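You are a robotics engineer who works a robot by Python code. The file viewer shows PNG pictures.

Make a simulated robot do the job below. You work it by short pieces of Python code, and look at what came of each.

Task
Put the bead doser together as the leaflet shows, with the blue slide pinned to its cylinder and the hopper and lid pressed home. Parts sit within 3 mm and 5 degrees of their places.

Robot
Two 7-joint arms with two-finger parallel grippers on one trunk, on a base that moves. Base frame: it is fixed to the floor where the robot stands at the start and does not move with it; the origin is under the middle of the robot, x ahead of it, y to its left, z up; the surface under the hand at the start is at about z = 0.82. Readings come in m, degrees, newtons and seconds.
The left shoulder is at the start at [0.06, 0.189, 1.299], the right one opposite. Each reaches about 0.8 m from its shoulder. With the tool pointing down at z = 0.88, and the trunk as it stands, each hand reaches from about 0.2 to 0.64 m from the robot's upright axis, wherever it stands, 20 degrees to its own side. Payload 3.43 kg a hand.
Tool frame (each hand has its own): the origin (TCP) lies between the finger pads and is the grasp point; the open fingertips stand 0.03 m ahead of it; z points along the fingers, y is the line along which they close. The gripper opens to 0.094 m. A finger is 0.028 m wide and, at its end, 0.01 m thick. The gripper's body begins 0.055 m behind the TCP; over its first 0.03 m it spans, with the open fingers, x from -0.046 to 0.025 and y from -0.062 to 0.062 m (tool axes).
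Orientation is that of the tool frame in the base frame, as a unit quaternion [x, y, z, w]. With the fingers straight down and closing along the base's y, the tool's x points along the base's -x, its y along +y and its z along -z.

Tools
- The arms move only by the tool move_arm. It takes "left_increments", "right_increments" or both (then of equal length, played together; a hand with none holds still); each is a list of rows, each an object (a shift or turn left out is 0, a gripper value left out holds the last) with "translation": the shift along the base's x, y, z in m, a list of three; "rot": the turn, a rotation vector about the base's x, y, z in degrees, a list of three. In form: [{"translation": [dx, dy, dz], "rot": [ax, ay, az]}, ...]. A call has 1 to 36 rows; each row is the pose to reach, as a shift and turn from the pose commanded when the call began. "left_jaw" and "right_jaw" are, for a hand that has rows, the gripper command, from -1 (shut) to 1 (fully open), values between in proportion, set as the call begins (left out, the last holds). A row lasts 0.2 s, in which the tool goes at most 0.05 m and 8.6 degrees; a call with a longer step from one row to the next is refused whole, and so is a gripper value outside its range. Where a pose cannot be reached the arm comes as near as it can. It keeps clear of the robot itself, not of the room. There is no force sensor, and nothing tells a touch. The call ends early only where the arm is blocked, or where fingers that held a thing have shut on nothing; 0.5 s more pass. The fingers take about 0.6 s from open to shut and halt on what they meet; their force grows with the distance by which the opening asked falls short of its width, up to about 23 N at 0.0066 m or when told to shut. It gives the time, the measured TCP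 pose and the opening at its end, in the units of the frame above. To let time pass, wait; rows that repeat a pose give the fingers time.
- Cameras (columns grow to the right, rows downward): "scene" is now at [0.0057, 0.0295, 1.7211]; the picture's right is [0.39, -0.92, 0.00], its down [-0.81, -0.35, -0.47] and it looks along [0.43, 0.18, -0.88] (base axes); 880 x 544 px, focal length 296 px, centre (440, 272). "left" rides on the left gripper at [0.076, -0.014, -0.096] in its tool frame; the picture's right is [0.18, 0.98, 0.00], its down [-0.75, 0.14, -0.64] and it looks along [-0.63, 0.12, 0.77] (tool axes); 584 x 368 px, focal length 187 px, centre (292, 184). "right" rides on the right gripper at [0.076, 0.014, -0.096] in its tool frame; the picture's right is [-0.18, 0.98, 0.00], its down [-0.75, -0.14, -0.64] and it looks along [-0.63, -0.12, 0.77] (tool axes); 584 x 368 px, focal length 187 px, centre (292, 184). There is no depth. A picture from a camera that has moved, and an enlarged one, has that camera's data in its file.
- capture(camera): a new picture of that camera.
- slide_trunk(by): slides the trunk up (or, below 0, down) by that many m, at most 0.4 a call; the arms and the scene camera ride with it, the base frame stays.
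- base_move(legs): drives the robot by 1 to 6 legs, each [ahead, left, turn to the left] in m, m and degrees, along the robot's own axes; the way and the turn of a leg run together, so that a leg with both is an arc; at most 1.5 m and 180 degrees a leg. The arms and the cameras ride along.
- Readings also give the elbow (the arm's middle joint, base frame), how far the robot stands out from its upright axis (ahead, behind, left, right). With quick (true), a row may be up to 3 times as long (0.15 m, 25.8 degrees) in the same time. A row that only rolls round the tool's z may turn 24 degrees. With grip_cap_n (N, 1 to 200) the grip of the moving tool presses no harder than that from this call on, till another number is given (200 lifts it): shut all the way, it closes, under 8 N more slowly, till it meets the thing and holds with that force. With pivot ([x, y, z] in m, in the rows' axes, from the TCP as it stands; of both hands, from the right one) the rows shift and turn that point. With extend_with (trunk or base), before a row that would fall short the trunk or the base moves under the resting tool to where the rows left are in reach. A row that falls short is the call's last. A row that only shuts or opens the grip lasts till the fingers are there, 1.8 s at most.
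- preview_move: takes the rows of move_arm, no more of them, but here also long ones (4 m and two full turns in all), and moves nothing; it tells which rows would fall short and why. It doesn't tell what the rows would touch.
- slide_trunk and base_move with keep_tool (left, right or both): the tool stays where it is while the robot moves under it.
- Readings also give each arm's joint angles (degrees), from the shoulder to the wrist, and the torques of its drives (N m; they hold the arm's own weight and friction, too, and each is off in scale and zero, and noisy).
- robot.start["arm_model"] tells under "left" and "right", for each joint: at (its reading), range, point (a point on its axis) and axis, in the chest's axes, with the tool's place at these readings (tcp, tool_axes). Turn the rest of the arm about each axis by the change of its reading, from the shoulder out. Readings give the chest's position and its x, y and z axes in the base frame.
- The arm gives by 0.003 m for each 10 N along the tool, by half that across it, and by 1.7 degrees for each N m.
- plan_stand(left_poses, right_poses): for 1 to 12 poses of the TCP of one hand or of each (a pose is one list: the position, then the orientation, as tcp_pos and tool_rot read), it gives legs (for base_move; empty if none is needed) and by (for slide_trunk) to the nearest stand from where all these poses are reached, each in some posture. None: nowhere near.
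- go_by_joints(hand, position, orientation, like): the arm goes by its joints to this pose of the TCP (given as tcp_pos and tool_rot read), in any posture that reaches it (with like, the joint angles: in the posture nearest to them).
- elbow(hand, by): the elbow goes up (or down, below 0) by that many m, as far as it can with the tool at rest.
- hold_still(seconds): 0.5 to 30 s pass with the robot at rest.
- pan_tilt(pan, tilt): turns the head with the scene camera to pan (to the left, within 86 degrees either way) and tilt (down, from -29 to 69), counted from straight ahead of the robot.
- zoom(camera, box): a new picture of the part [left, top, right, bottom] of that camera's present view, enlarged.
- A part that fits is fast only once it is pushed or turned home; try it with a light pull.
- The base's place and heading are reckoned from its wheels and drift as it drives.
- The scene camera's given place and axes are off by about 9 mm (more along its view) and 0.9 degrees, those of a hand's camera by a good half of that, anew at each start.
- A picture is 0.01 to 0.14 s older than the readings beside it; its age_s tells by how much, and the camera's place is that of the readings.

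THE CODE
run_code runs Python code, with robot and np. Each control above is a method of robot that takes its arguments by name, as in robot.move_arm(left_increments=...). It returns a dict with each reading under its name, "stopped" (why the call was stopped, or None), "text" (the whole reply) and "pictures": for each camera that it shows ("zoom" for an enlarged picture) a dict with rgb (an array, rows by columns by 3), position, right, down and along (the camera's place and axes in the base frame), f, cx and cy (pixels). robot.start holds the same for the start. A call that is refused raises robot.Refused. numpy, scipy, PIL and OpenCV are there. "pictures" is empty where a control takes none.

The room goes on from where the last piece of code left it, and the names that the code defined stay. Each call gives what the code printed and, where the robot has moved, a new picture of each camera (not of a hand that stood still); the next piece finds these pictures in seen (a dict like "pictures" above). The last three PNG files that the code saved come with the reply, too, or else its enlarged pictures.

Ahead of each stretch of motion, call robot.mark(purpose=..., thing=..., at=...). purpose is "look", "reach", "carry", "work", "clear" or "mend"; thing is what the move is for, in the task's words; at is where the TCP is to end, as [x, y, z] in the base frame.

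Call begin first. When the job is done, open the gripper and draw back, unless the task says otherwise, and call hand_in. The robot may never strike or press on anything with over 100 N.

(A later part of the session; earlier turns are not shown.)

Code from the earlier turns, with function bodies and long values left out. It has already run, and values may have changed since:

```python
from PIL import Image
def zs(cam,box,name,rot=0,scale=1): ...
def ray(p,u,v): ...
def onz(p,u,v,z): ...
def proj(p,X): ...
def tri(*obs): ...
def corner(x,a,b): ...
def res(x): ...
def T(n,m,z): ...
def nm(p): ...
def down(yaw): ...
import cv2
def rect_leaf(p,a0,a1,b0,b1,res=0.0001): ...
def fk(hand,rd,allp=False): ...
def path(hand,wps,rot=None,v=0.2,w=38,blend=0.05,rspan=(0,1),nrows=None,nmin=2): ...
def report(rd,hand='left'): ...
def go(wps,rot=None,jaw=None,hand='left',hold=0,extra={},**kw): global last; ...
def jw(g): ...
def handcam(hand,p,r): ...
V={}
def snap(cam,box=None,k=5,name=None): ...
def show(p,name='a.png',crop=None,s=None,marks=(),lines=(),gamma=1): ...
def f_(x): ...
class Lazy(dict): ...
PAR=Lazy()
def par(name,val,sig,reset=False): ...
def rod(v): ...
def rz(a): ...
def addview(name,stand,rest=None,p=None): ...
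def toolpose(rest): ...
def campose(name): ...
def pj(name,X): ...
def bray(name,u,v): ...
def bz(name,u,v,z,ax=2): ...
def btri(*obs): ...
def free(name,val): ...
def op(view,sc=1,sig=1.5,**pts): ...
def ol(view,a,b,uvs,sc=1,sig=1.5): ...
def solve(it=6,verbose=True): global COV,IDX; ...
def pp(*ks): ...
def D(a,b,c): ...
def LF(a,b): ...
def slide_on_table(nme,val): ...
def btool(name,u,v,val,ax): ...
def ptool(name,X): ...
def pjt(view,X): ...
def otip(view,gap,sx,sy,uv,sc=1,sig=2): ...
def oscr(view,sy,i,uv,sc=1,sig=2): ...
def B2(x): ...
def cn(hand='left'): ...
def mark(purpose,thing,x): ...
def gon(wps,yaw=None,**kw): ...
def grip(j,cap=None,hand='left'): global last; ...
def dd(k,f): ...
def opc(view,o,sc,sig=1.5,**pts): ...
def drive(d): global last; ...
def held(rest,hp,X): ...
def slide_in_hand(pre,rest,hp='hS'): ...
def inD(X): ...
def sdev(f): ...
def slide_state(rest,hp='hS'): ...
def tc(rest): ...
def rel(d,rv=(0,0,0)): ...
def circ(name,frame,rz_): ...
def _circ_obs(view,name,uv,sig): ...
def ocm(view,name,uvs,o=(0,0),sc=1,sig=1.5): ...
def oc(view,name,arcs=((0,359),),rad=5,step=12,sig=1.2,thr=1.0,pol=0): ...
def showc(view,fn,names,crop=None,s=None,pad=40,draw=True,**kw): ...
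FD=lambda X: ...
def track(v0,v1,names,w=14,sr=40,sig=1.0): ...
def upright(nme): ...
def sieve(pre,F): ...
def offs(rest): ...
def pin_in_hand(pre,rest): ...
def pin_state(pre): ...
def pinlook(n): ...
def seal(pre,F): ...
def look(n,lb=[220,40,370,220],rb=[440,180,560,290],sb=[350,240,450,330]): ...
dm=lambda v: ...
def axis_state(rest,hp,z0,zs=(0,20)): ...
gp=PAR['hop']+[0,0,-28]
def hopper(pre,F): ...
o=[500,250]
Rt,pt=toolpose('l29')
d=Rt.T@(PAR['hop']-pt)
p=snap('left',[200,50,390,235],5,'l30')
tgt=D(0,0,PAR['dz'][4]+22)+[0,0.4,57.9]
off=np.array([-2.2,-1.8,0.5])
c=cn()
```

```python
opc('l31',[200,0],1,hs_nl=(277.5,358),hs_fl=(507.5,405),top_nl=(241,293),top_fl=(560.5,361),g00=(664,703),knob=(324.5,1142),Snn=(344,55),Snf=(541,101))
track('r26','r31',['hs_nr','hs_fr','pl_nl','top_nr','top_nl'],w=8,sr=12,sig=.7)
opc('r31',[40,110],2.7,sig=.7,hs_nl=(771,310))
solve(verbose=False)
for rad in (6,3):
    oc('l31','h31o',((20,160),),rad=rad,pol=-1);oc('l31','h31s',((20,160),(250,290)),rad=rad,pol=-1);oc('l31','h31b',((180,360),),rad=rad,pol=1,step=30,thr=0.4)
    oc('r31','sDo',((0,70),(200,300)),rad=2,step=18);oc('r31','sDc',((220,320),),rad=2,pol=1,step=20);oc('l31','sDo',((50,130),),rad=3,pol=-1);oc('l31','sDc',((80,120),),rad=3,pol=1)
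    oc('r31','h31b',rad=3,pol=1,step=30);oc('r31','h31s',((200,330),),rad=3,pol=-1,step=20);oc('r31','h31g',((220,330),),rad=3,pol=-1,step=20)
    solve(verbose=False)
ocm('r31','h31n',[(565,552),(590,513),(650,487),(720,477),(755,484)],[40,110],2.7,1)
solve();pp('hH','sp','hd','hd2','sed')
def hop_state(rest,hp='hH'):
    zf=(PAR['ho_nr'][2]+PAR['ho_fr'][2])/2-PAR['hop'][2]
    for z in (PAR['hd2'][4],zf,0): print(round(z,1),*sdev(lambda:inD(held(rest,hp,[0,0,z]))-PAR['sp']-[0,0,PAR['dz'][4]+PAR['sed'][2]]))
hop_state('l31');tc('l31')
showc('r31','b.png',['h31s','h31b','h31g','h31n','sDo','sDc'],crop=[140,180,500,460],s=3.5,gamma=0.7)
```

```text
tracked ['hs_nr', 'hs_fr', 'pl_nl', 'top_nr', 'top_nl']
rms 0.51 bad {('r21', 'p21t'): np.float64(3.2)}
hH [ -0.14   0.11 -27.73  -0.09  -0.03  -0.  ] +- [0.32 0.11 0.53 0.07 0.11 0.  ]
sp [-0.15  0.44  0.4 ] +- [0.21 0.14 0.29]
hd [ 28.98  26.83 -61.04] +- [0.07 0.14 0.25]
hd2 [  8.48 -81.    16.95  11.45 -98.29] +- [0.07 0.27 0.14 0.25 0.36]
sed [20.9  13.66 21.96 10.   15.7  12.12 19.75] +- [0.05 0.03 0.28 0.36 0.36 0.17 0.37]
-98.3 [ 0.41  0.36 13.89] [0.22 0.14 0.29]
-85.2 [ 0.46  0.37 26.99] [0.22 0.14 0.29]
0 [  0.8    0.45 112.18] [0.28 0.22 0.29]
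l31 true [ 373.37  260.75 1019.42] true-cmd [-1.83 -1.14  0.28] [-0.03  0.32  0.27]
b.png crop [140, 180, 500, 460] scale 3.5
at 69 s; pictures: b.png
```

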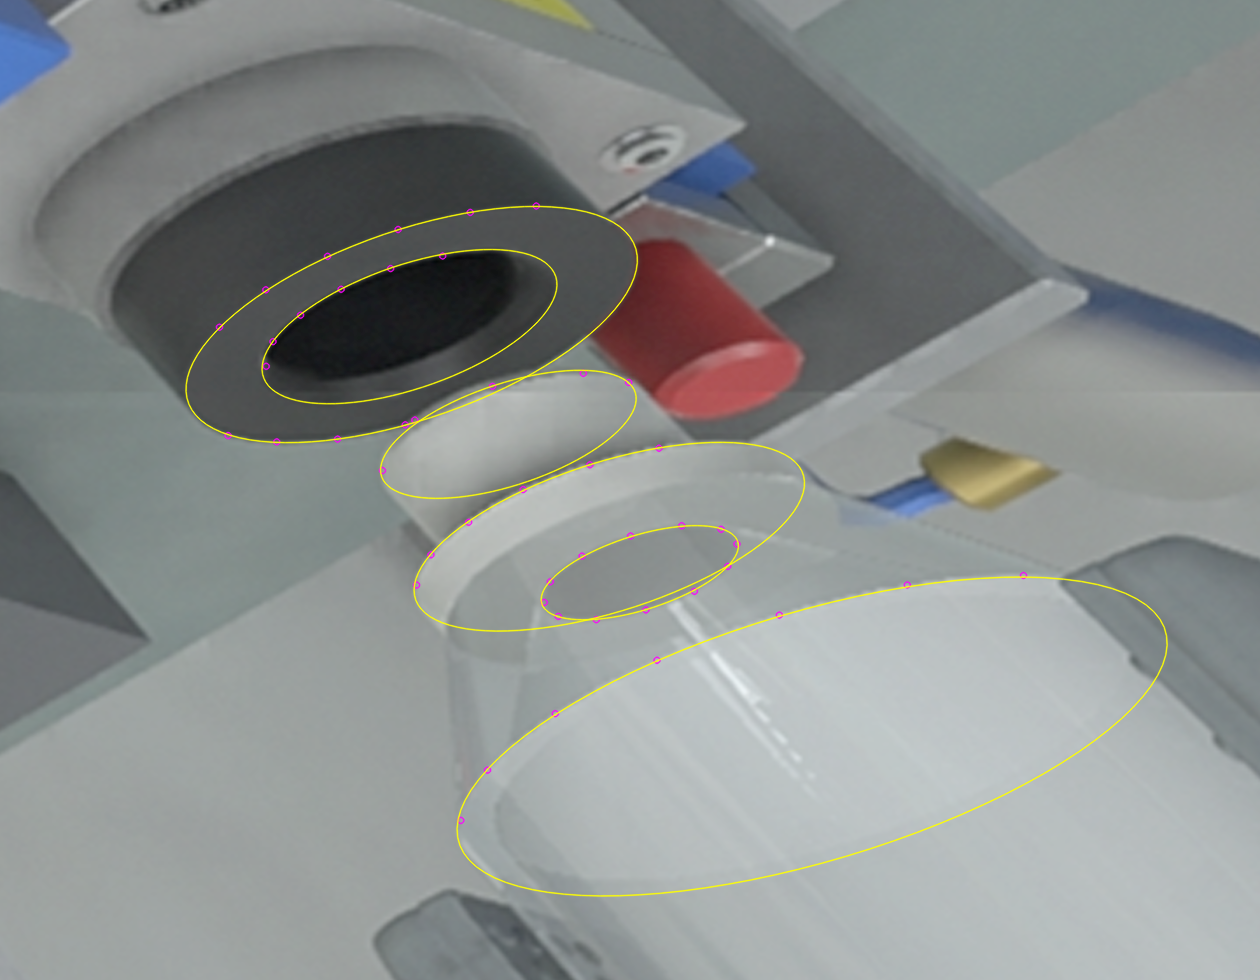

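```python
zseat=cn()[2]-27.0
p1,_=rel([-0.4,-0.3,-10]);p2,_=rel([-0.4,-0.3,-28.5])
gon([p1,p2],v=0.03,blend=0.003)
def hoplook(n,ref=31,hp='hH'):
    look(n,lb=[200,20,390,235]);l='l%d'%n;r_='r%d'%n
    track('l%d'%ref,l,['hs_nl','hs_fl','top_nl','top_fl','g00','Snn','Snf'],w=20,sig=2);track('r%d'%ref,r_,['hs_nr','hs_fr','pl_nl','top_nr','top_nl','hs_nl'],w=8,sr=16,sig=.7)
    hp='hH%d'%n;par(hp,PAR['hH'],[.5,.2,5,.5,.5,1e-3]);pre='h%d'%n;hopper(pre,lambda X:held(l,hp,X));solve(verbose=False)
    for rad in (10,3):
        oc(l,pre+'o',((20,160),),rad=rad,pol=-1);oc(l,pre+'s',((20,160),(250,290)),rad=rad,pol=-1);solve(verbose=False)
    oc(r_,pre+'b',rad=3,pol=1,step=30);oc(r_,pre+'g',((220,330),),rad=3,pol=-1,step=20);solve()
    pp(hp);hop_state(l,hp);tc(l)
    showc(l,'a.png',[pre+'o',pre+'s'],crop=[200,0,1000,1250],s=0.7,gamma=0.8,marks=dm(l))
    showc(r_,'b.png',[pre+'b',pre+'g'],crop=[120,160,480,440],s=3,gamma=0.7,draw=False)
hoplook(32)
```

```text
t 70.2 stopped None gap 0.0576
 cmd nm [0.3748 0.2616 0.9906] read-cmd mm [-0.  -0.   1.2] fk-cmd [-1.3 -1.2  2. ] rot err nm [-0.07  0.09  0.2 ] [0.07 0.12 0.06]
 q [22.7, 44.5, 12.0, 135.3, 0.0, -11.7, -94.1] tau [-0.33, -10.62, -4.3, -0.03, 0.0, -0.17, -0.03] chest [-0.0085, 0.0834, 1.297] base [-0.0134, 0.0824, 0.2] trunk [-0.869, 0.121]
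l32 cam-tcp [-1.1  0.8  0.4] [-0.    0.06 -0.03] fk-tcp [-1.3 -1.2  0.9] cmd-tcp [ 0.   0.  -1.2] [ 0.07 -0.09 -0.2 ]
r32 cam-tcp [ 0.8  0.6 -2.4] [ 0.12 -0.06 -0.1 ] fk-tcp [-0.3 -0.6 -0.8] cmd-tcp [ 0.4 -0.1 -1.2] [ 0.09  0.24 -0.07]
tracked ['top_nl', 'top_fl', 'g00', 'Snn', 'Snf']
tracked ['hs_nr', 'hs_fr', 'pl_nl', 'top_nr', 'top_nl', 'hs_nl']
rms 0.5 bad {('r21', 'p21t'): np.float64(3.3)}
hH32 [ -0.13   0.13 -27.74  -0.05  -0.05  -0.  ] +- [0.27 0.1  0.51 0.09 0.11 0.  ]
-98.3 [  0.35   0.02 -13.09] [0.27 0.21 0.33]
-85.2 [ 0.36  0.05 -0.  ] [0.26 0.2  0.33]
0 [ 0.44  0.21 85.17] [0.31 0.28 0.33]
l32 true [373.12 260.5  992.37] true-cmd [-1.68 -1.09  1.73] [-0.06  0.11  0.31]
a.png crop [200, 0, 1000, 1250] scale 0.7
b.png crop [120, 160, 480, 440] scale 3
at 70 s; pictures: scene, left, a.png, b.png
```

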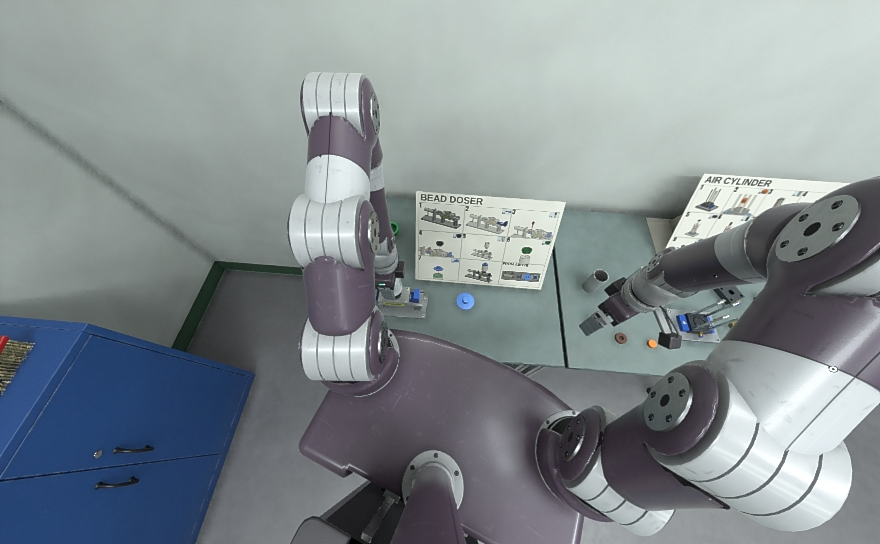

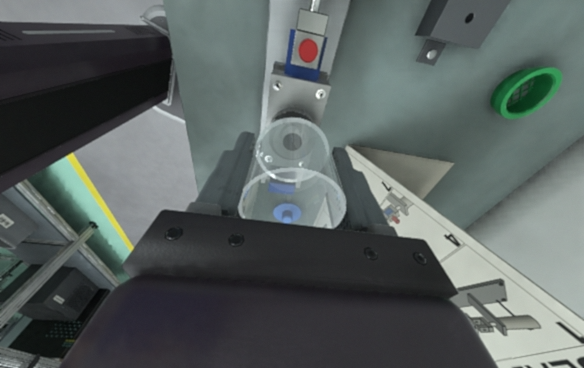

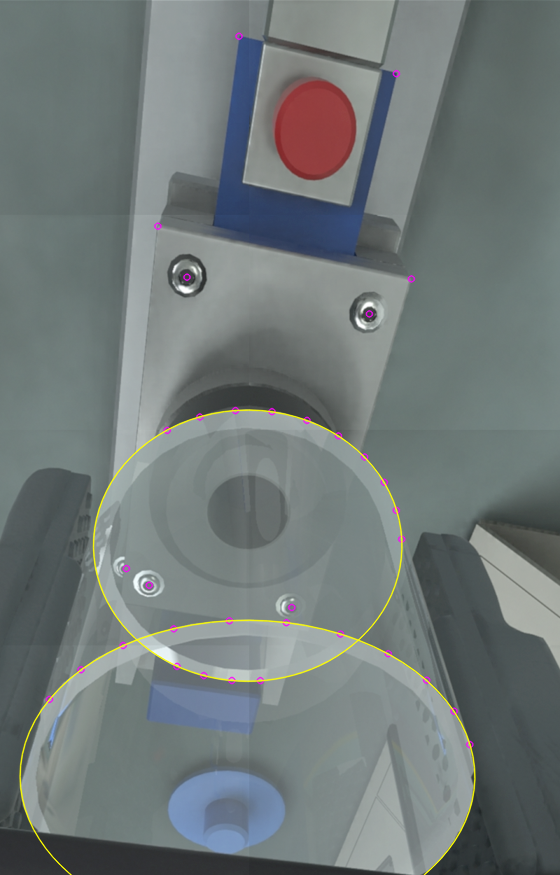

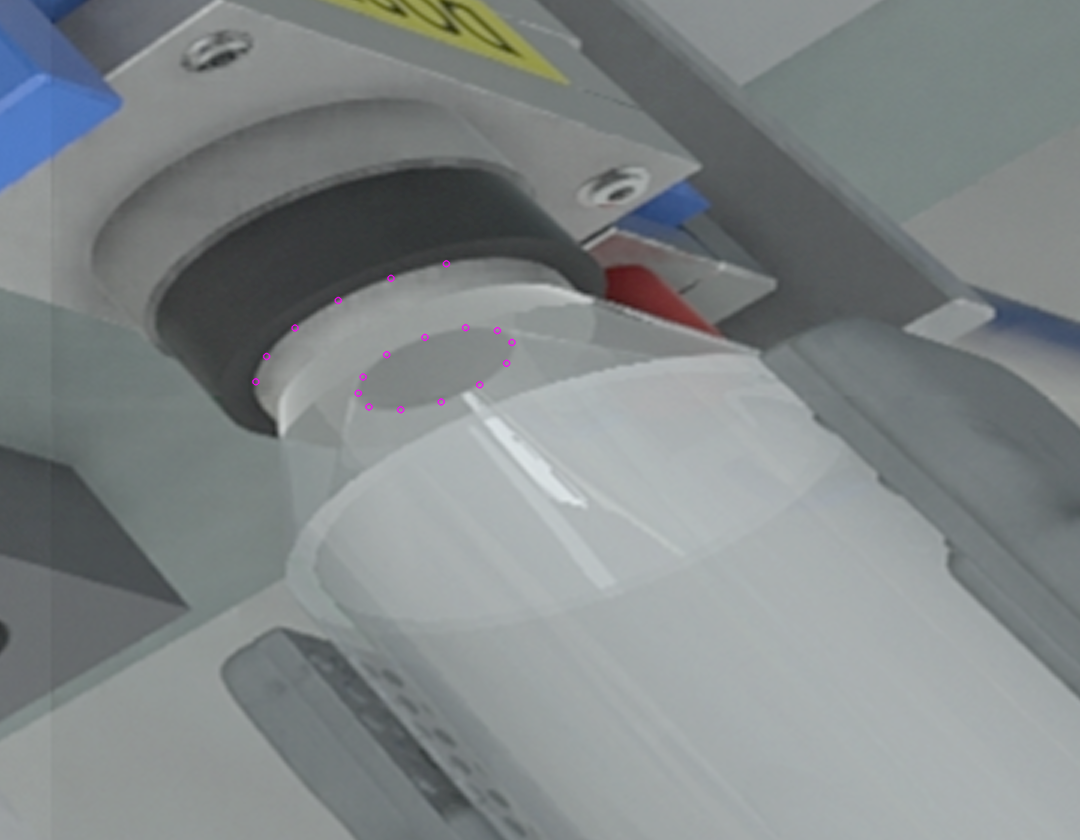

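```python
mark('work','hopper',cn())
p1,_=rel([-0.2,0,-8]);gon([p1],nrows=3,hold=2)
hoplook(33,32)
```

```text
t 71.3 stopped None gap 0.0574
 cmd nm [0.3746 0.2616 0.9826] read-cmd mm [ 0.  -0.1  9. ] fk-cmd [ 0.  -0.9  9.1] rot err nm [ 0.07 -0.09  0.04] [ 0.13 -0.16  0.06]
 q [22.8, 44.7, 12.0, 135.0, 0.0, -11.8, -94.2] tau [-0.01, -4.95, -1.23, -0.07, 0.16, 0.08, -0.07] chest [-0.0093, 0.0826, 1.2964] base [-0.0134, 0.0824, 0.2] trunk [-0.869, 0.121]
l33 cam-tcp [-1.   0.3  0.5] [-0.12  0.01  0.22] fk-tcp [-0.  -0.8  0.1] cmd-tcp [-0.   0.1 -9. ] [-0.07  0.09 -0.04]
r33 cam-tcp [-0.4  1.2 -0.9] [ 0.02 -0.   -0.16] fk-tcp [ 0.5 -0.9 -0.8] cmd-tcp [ 1.2  0.3 -0.5] [ 0.09  0.24 -0.07]
tracked ['hs_nl', 'hs_fl', 'top_nl', 'top_fl', 'g00', 'Snn', 'Snf']
tracked ['hs_nr', 'hs_fr', 'pl_nl', 'top_nr', 'top_nl', 'hs_nl']
rms 0.49 bad {('r21', 'p21t'): np.float64(3.2)}
hH33 [ -0.1    0.16 -27.83   0.09  -0.04  -0.  ] +- [0.24 0.09 0.5  0.09 0.1  0.  ]
-98.2 [  0.3    0.01 -13.23] [0.26 0.2  0.31]
-85.2 [ 0.3   0.02 -0.15] [0.26 0.19 0.31]
0 [ 0.28  0.07 85.  ] [0.31 0.27 0.31]
l33 true [373.03 260.37 992.12] true-cmd [-1.58 -1.22  9.48] [ 0.01 -0.1   0.28]
a.png crop [200, 0, 1000, 1250] scale 0.7
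b.png crop [120, 160, 480, 440] scale 3
at 71 s; pictures: scene, a.png, b.png
```

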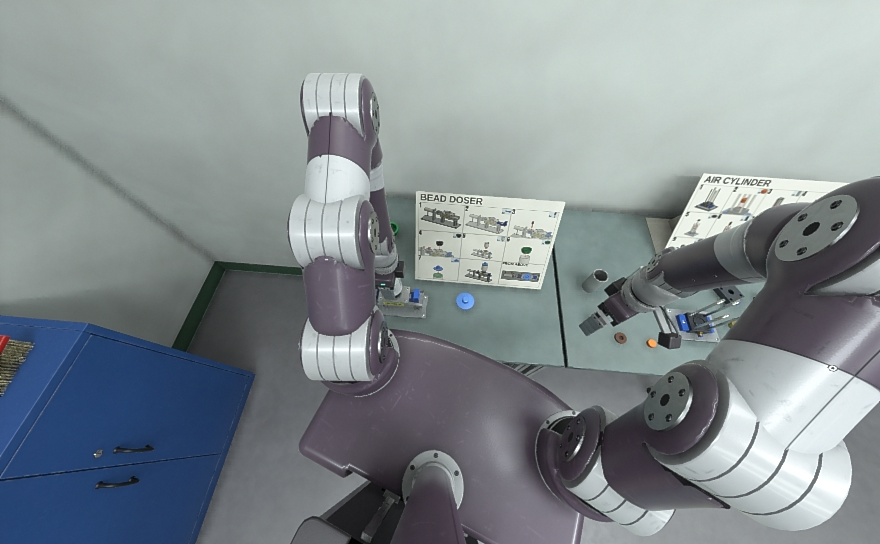

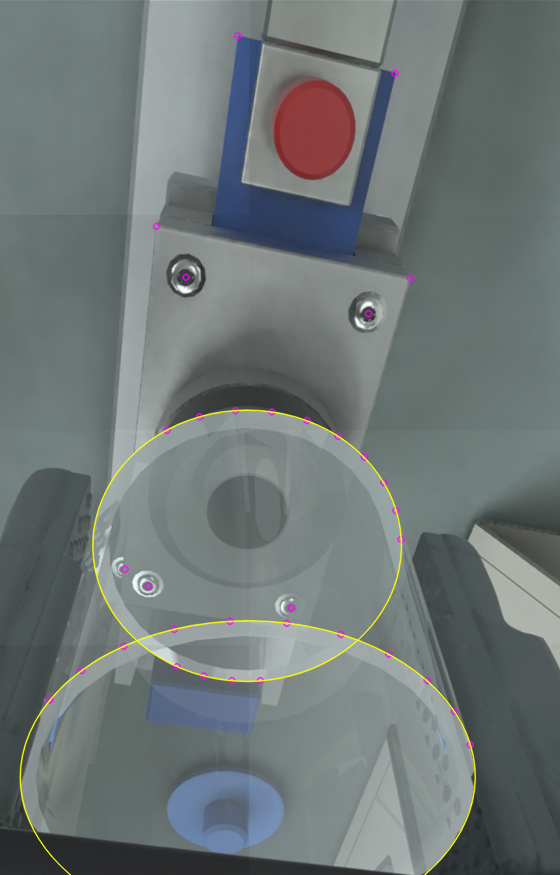

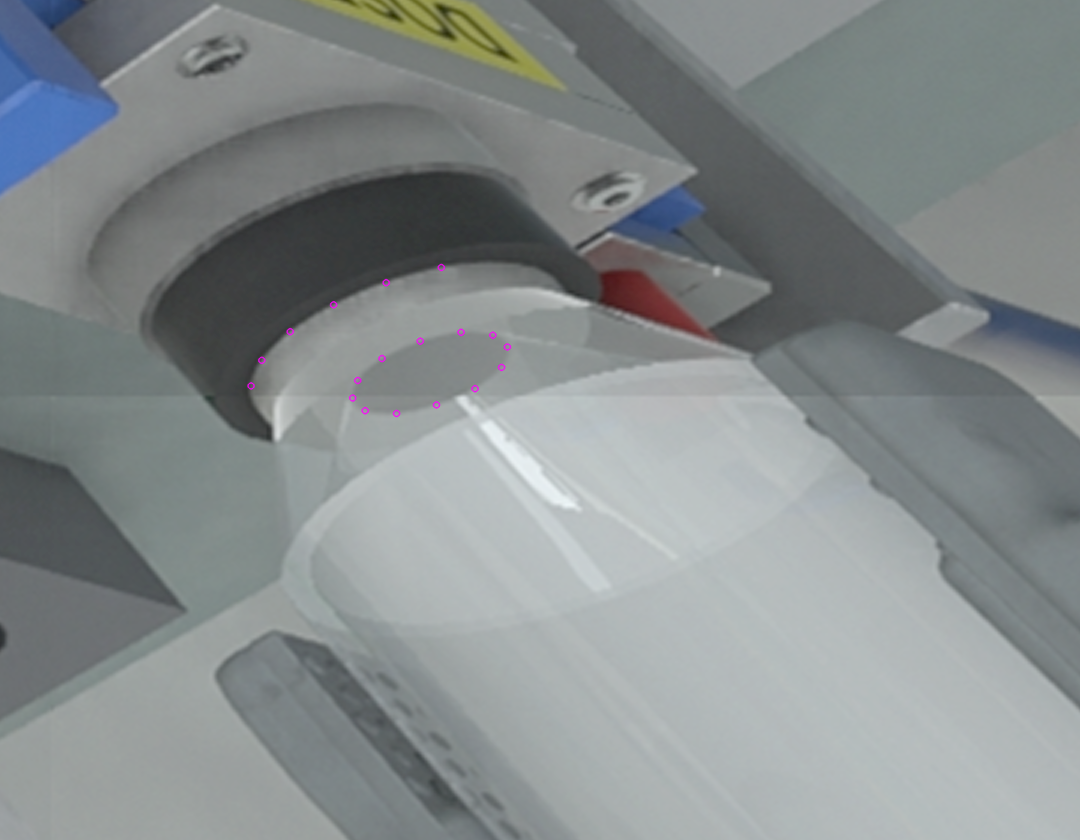

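```python
c=cn();gon([[c[0],c[1],zseat+2.0]],nrows=3)
hoplook(34,32)
```

```text
t 72.3 stopped None gap 0.0574
 cmd nm [0.3746 0.2616 0.9941] read-cmd mm [-1.1 -0.1 -0.1] fk-cmd [-1.5 -0.7  0.9] rot err nm [-0.19 -0.13  0.04] [-0.15 -0.18  0.08]
 q [23.0, 43.9, 12.2, 135.7, -1.2, -12.0, -93.2] tau [0.47, -11.43, -4.47, 0.93, 0.22, 0.22, -0.04] chest [-0.0083, 0.0836, 1.2972] base [-0.0134, 0.0824, 0.2] trunk [-0.869, 0.121]
l34 cam-tcp [ 0.4  0.3 -0.1] [-0.21 -0.07  0.24] fk-tcp [-0.4 -0.6  1. ] cmd-tcp [1.1 0.1 0.1] [ 0.19  0.13 -0.04]
r34 cam-tcp [ 0.2 -0.5 -0.8] [ 0.14 -0.01 -0.1 ] fk-tcp [-0.3 -1.  -0.2] cmd-tcp [ 0.2 -0.6 -1.3] [ 0.09  0.24 -0.07]
tracked ['hs_nl', 'hs_fl', 'top_nl', 'top_fl', 'g00', 'Snn', 'Snf']
tracked ['hs_nr', 'hs_fr', 'pl_nl', 'top_nr', 'top_nl', 'hs_nl']
rms 0.48 bad {('r21', 'p21t'): np.float64(3.2)}
hH34 [ -0.06   0.14 -27.89   0.1   -0.03  -0.  ] +- [0.22 0.09 0.49 0.08 0.1  0.  ]
-98.2 [ -0.19   0.14 -11.09] [0.26 0.19 0.3 ]
-85.1 [-0.21  0.21  1.98] [0.25 0.19 0.3 ]
0 [-0.32  0.68 87.11] [0.31 0.27 0.3 ]
l34 true [372.5  260.78 994.17] true-cmd [-2.11 -0.81  0.03] [-0.29 -0.18  0.29]
a.png crop [200, 0, 1000, 1250] scale 0.7
b.png crop [120, 160, 480, 440] scale 3
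at 72 s; pictures: scene, a.png, b.png
```

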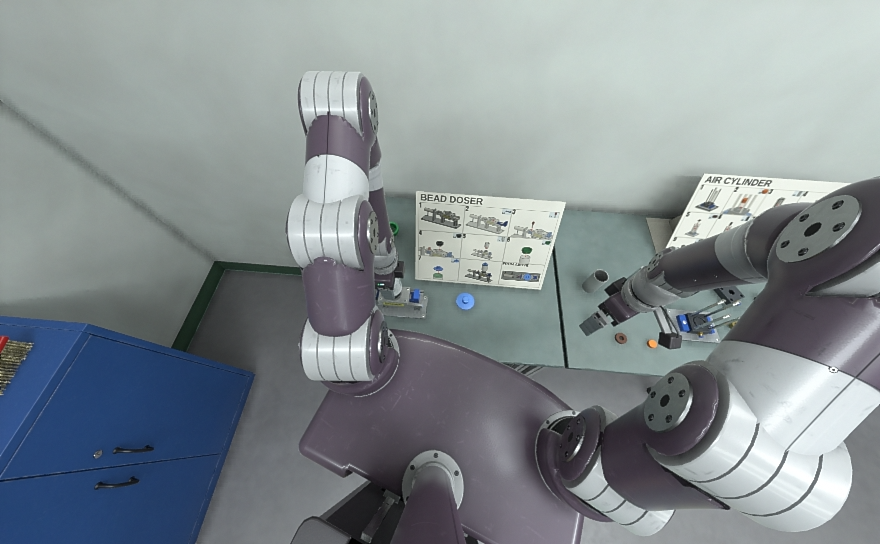

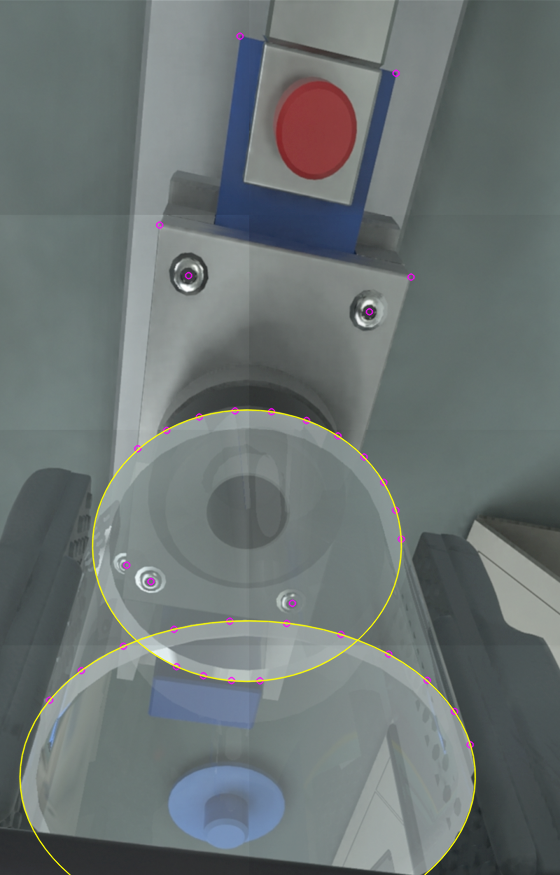

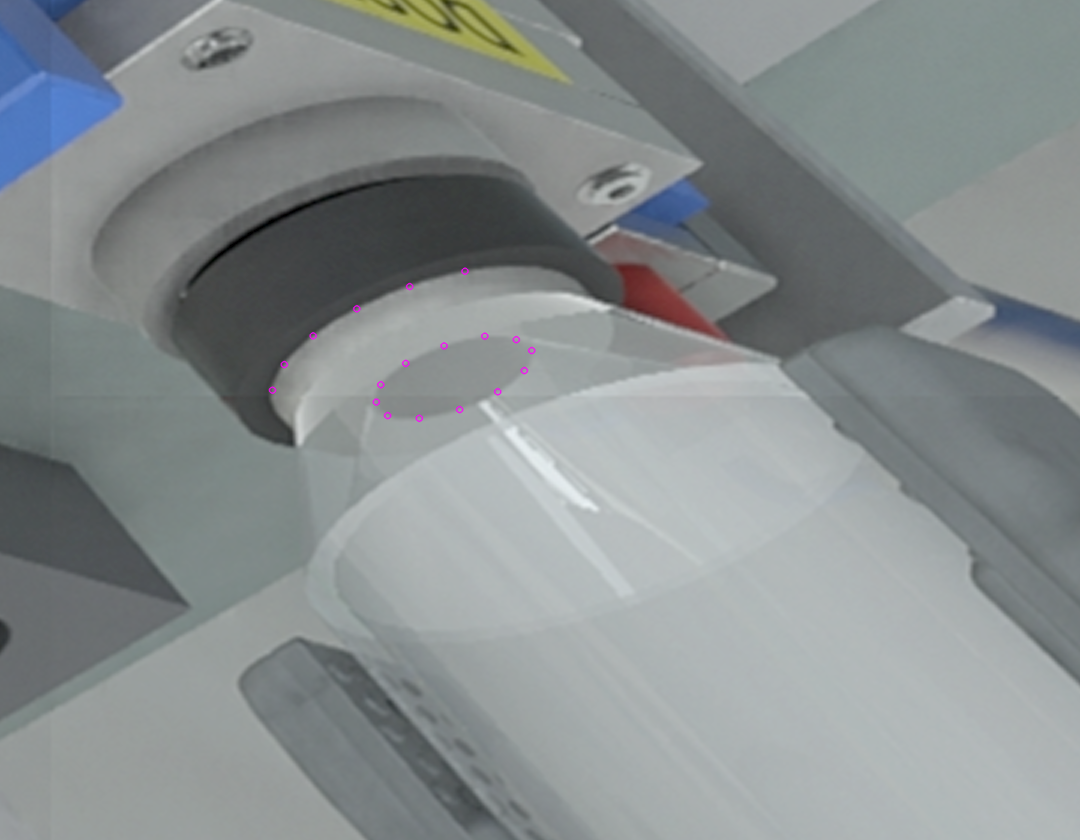

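```python
for n,z in ((33,0.2),(34,2.3)):
    k='sp%d'%n;par(k,[0,0.4,z],[.6,.6,2]);seal('sD%d'%n,lambda X,k=k:FD(X+PAR[k]+[0,0,PAR['dz'][4]]))
    for rad in (3,2):
        oc('r%d'%n,'sD%do'%n,((200,330),),rad=rad,step=15,thr=0.4);oc('l%d'%n,'sD%du'%n,((60,130),),rad=rad+1,pol=1,step=10);solve(verbose=False)
    pp(k)
    zf=(PAR['ho_nr'][2]+PAR['ho_fr'][2])/2-PAR['hop'][2]
    print('flange over seal',sdev(lambda:inD(held('l%d'%n,'hH%d'%n,[0,0,zf]))-PAR[k]-[0,0,PAR['dz'][4]+PAR['sed'][2]]))
ims=[]
for n in (33,34):
    c=pj('r%d'%n,held('l%d'%n,'hH%d'%n,[0,0,-85]))
    ims.append(cv2.resize(cv2.getRectSubPix(V['r%d'%n]['rgb'],(170,150),(float(c[0]-10),float(c[1]-15))),None,fx=4,fy=4,interpolation=cv2.INTER_CUBIC))
Image.fromarray((255*(np.hstack(ims)/255)**0.65).astype(np.uint8)).save('a.png')
```

```text
sp33 [0.64 0.68 0.12] +- [0.23 0.15 0.34]
flange over seal (array([-0.52, -0.23,  0.13]), array([0.23, 0.14, 0.28]))
sp34 [0.01 0.64 2.44] +- [0.26 0.15 0.34]
flange over seal (array([-0.39,  0.  , -0.04]), array([0.26, 0.14, 0.28]))
at 72 s; pictures: a.png
```

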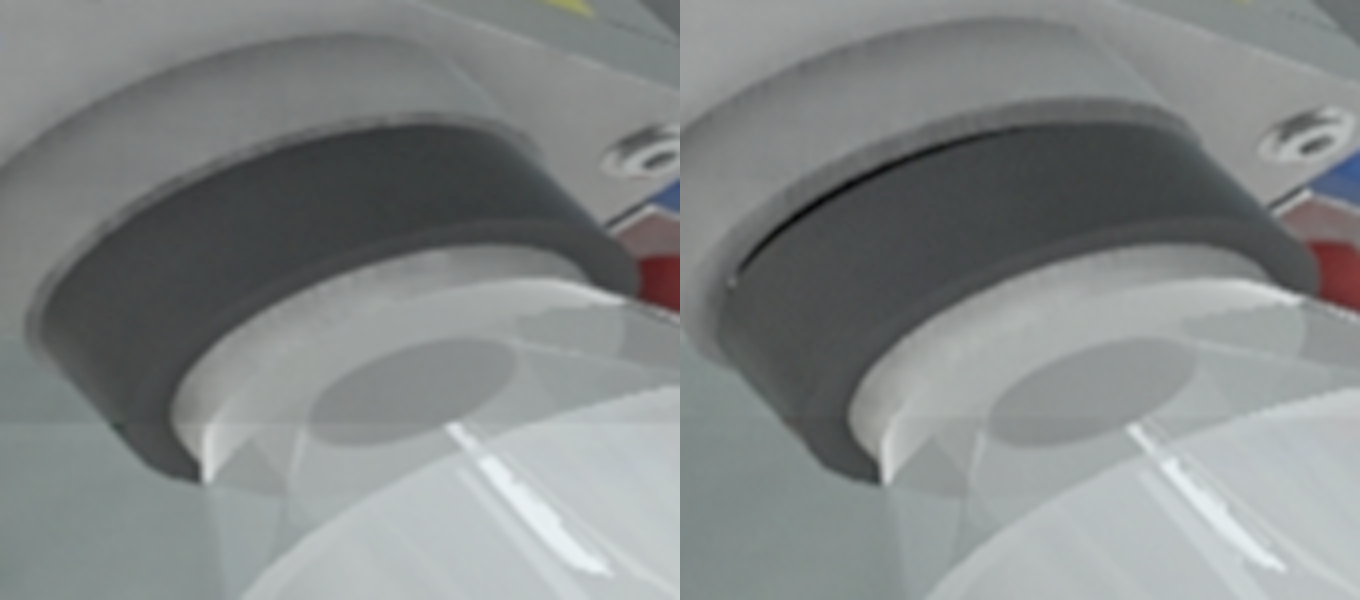

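```python
c=cn();gon([[c[0]+0.1,c[1]-0.3,zseat-7]],nrows=3,hold=1)
gon([[c[0]+0.1,c[1]-0.3,zseat-0.8]],nrows=2)
mark('clear','hopper',cn()+[0,0,70])
grip(jw(0.082))
look(35,lb=[200,20,390,235],rb=[440,180,584,310])
track('l32','l35',['hs_nl','hs_fl','top_nl','top_fl','Snn','Snf'],w=20,sig=2);track('r32','r35',['hs_nr','hs_fr','pl_nl','top_nr','top_nl','hs_nl'],w=8,sr=16,sig=.7)
par('hD',[0.1,0.4,199.6,0,0],[.7,.7,1.5,1,1])
def FH(X): h=PAR['hD'];return FD(np.array(X,float)@rod([h[3],h[4],0]).T+h[:3])
hopper('hD',FH);solve(verbose=False)
for rad in (10,3):
    oc('l35','hDo',((20,160),),rad=rad,pol=-1);oc('l35','hDs',((20,160),(250,290)),rad=rad,pol=-1);solve(verbose=False)
oc('r35','hDb',rad=3,pol=1,step=30);oc('r35','hDg',((220,330),),rad=3,pol=-1,step=20);solve();pp('hD','sv','svd')
showc('r35','b.png',['hDb','hDg'],crop=[120,160,480,440],s=3,gamma=0.7,draw=False)
sv=np.r_[PAR['sv'],PAR['tz'][0]];c=cn()
w=[c+[0,0,78],[560,305,1060],sv+[1,1.5,110],sv+[1,1.5,66]]
print(robot.preview_move(left_increments=path('left',[B2(x) for x in w+[sv+[0,0,44]]],blend=[0.015,0.1,0.04,0.01]))['text'])
```

```text
t 73.2 stopped None gap 0.0574
 cmd nm [0.3747 0.2613 0.9851] read-cmd mm [-1.2 -0.6  6.3] fk-cmd [-0.7 -1.4  7.1] rot err nm [ 0.07 -0.09  0.2 ] [ 0.22 -0.23  0.16]
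 q [22.5, 44.5, 12.3, 135.0, 0.6, -12.0, -94.4] tau [-0.54, -6.56, -2.1, 0.55, -0.09, 0.26, 0.01] chest [-0.0095, 0.0827, 1.297] base [-0.0134, 0.0824, 0.2] trunk [-0.869, 0.121]
t 73.8 stopped None gap 0.0574
 cmd nm [0.3747 0.2613 0.9913] read-cmd mm [-1.  -0.5  0.2] fk-cmd [-0.6 -1.6  1.9] rot err nm [0.09 0.07 0.11] [0.14 0.04 0.05]
 q [22.5, 44.2, 12.4, 135.2, 0.4, -11.8, -94.3] tau [-0.23, -12.27, -4.6, 0.21, 0.08, 0.04, -0.07] chest [-0.0077, 0.0836, 1.2974] base [-0.0134, 0.0824, 0.2] trunk [-0.869, 0.121]
t 74.6 stopped None gap 0.0814
 cmd nm [0.3747 0.2613 0.9913] read-cmd mm [-1.  -1.  -0.2] fk-cmd [-0.1 -2.2  1.7] rot err nm [0.09 0.07 0.11] [0.17 0.04 0.05]
 q [22.4, 44.3, 12.4, 135.1, 0.5, -11.8, -94.3] tau [-0.4, -12.64, -4.81, 0.56, 0.0, 0.09, 0.01] chest [-0.0075, 0.0834, 1.2977] base [-0.0134, 0.0824, 0.2] trunk [-0.869, 0.121]
l35 cam-tcp [1.5 0.4 1.5] [-0.16  0.    0.2 ] fk-tcp [ 0.8 -1.2  2. ] cmd-tcp [1.  1.  0.2] [-0.09 -0.07 -0.11]
r35 cam-tcp [-0.6  0.2 -0.9] [ 0.13 -0.01 -0.09] fk-tcp [-0.2 -1.3  0.3] cmd-tcp [-0.7 -0.2 -1.4] [ 0.09  0.24 -0.07]
tracked ['hs_nl', 'hs_fl', 'top_nl', 'top_fl', 'Snn', 'Snf']
tracked ['hs_nr', 'hs_fr', 'pl_nl', 'top_nr', 'top_nl', 'hs_nl']
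rms 0.48 bad {('r21', 'p21t'): np.float64(3.3)}
hD [ -0.19   0.37 199.74   0.01   0.18] +- [0.21 0.23 0.41 0.13 0.12]
sv [655.02 329.06] +- [1.12 0.85]
svd [29.45 22.5  22.87] +- [0.44 2.   1.18]
b.png crop [120, 160, 480, 440] scale 3
every row is in reach
at 75 s; pictures: scene, left, b.png
```

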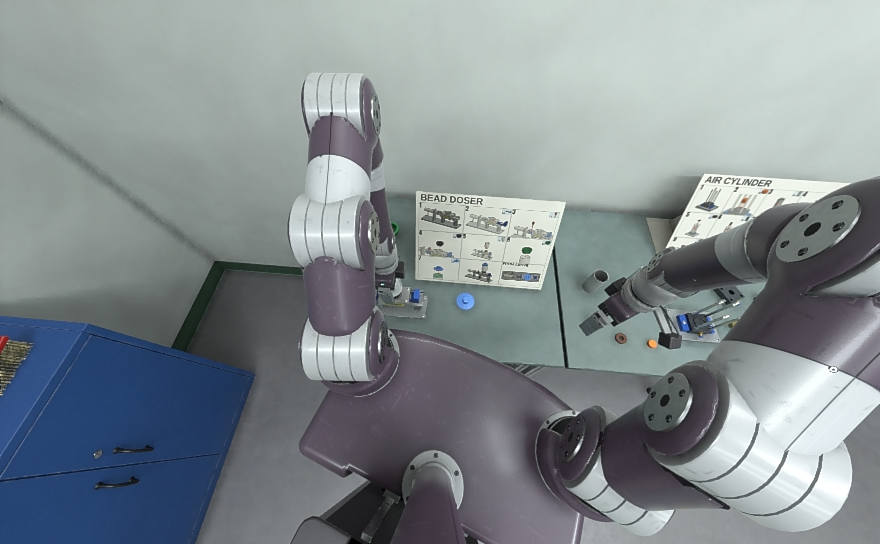

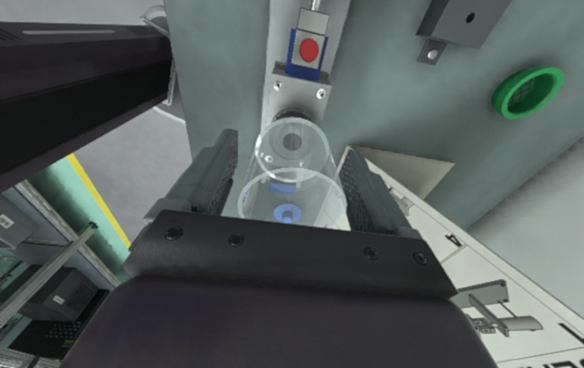

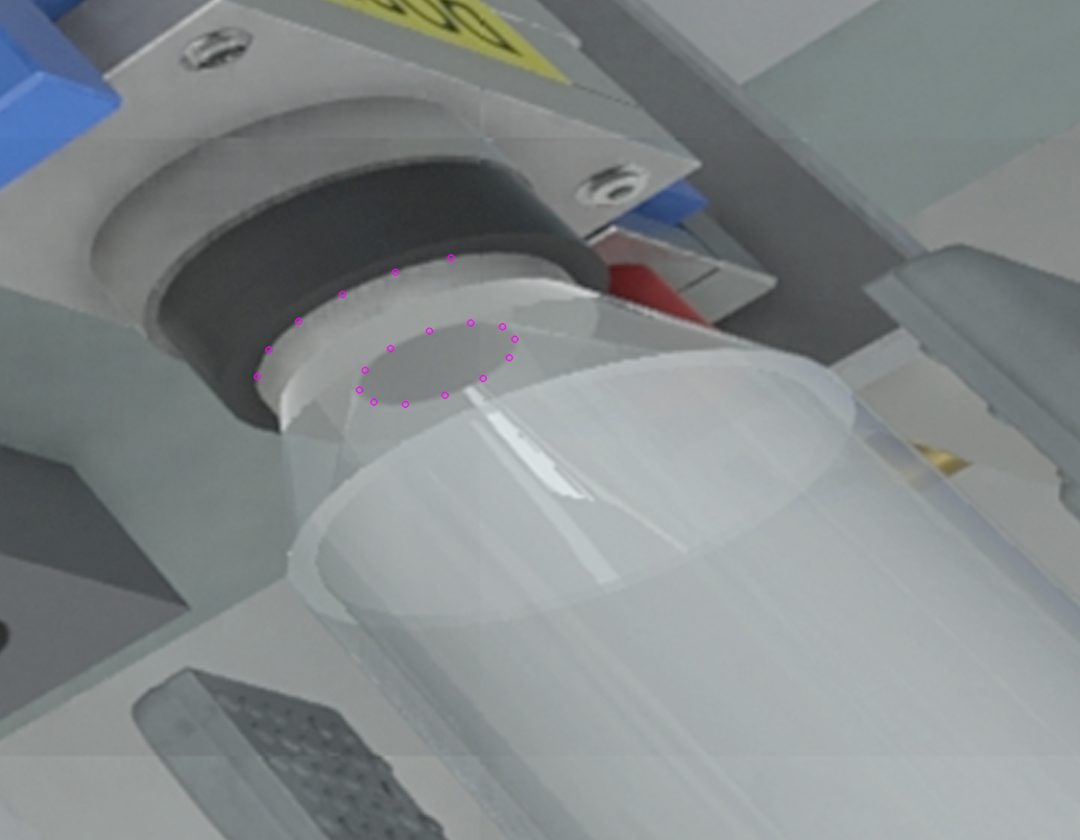

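```python
mark('reach','green sieve',sv+[0,0,45])
w=[c+[0,0,84],[560,308,1065],sv+[1,1.5,115],sv+[1,1.5,68]]
gon(w,blend=[0.018,0.1,0.04],v=0.2)
p=snap('left',[200,40,390,235],6,'l36');addview('l36',2)
showc('l36','a.png',['svo','svi'],crop=[280,280,850,850],s=2,gamma=0.55,draw=False)
p=snap('right',[440,180,584,310],6,'r36');addview('r36',2)
show(p,'b.png',s=1.4,gamma=0.8)
p=snap('scene',[350,215,450,330],6,'s36');addview('s36',2);show(p,'c.png',s=1.5)
```

```text
t 78.0 stopped None gap 0.0814
 cmd nm [0.656  0.3306 0.8882] read-cmd mm [-2.9 -0.6 -0.3] fk-cmd [-2.5 -1.8  1.2] rot err nm [0.09 0.07 0.2 ] [0.1  0.18 0.08]
 q [27.7, 91.1, -6.4, 52.9, -0.1, 42.5, -99.0] tau [-0.21, -20.31, -9.27, -4.35, -0.01, -0.01, 0.02] chest [-0.0081, 0.0837, 1.2938] base [-0.0134, 0.0824, 0.2] trunk [-0.869, 0.121]
l36 cam-tcp [2.5 0.  1.5] [-0.14  0.12  0.02] fk-tcp [ 0.4 -1.2  1.5] cmd-tcp [2.9 0.6 0.3] [-0.09 -0.07 -0.2 ]
a.png crop [280, 280, 850, 850] scale 2
r36 cam-tcp [ 0.2  0.4 -1.4] [ 0.06 -0.04 -0.19] fk-tcp [-1.7 -0.9  0.2] cmd-tcp [-0.9 -0.7 -1.3] [ 0.1   0.13 -0.07]
b.png crop [0, 0, 864, 780] scale 1.4
c.png crop [0, 0, 600, 690] scale 1.5
at 78 s; pictures: scene, left, a.png, b.png, c.png
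```

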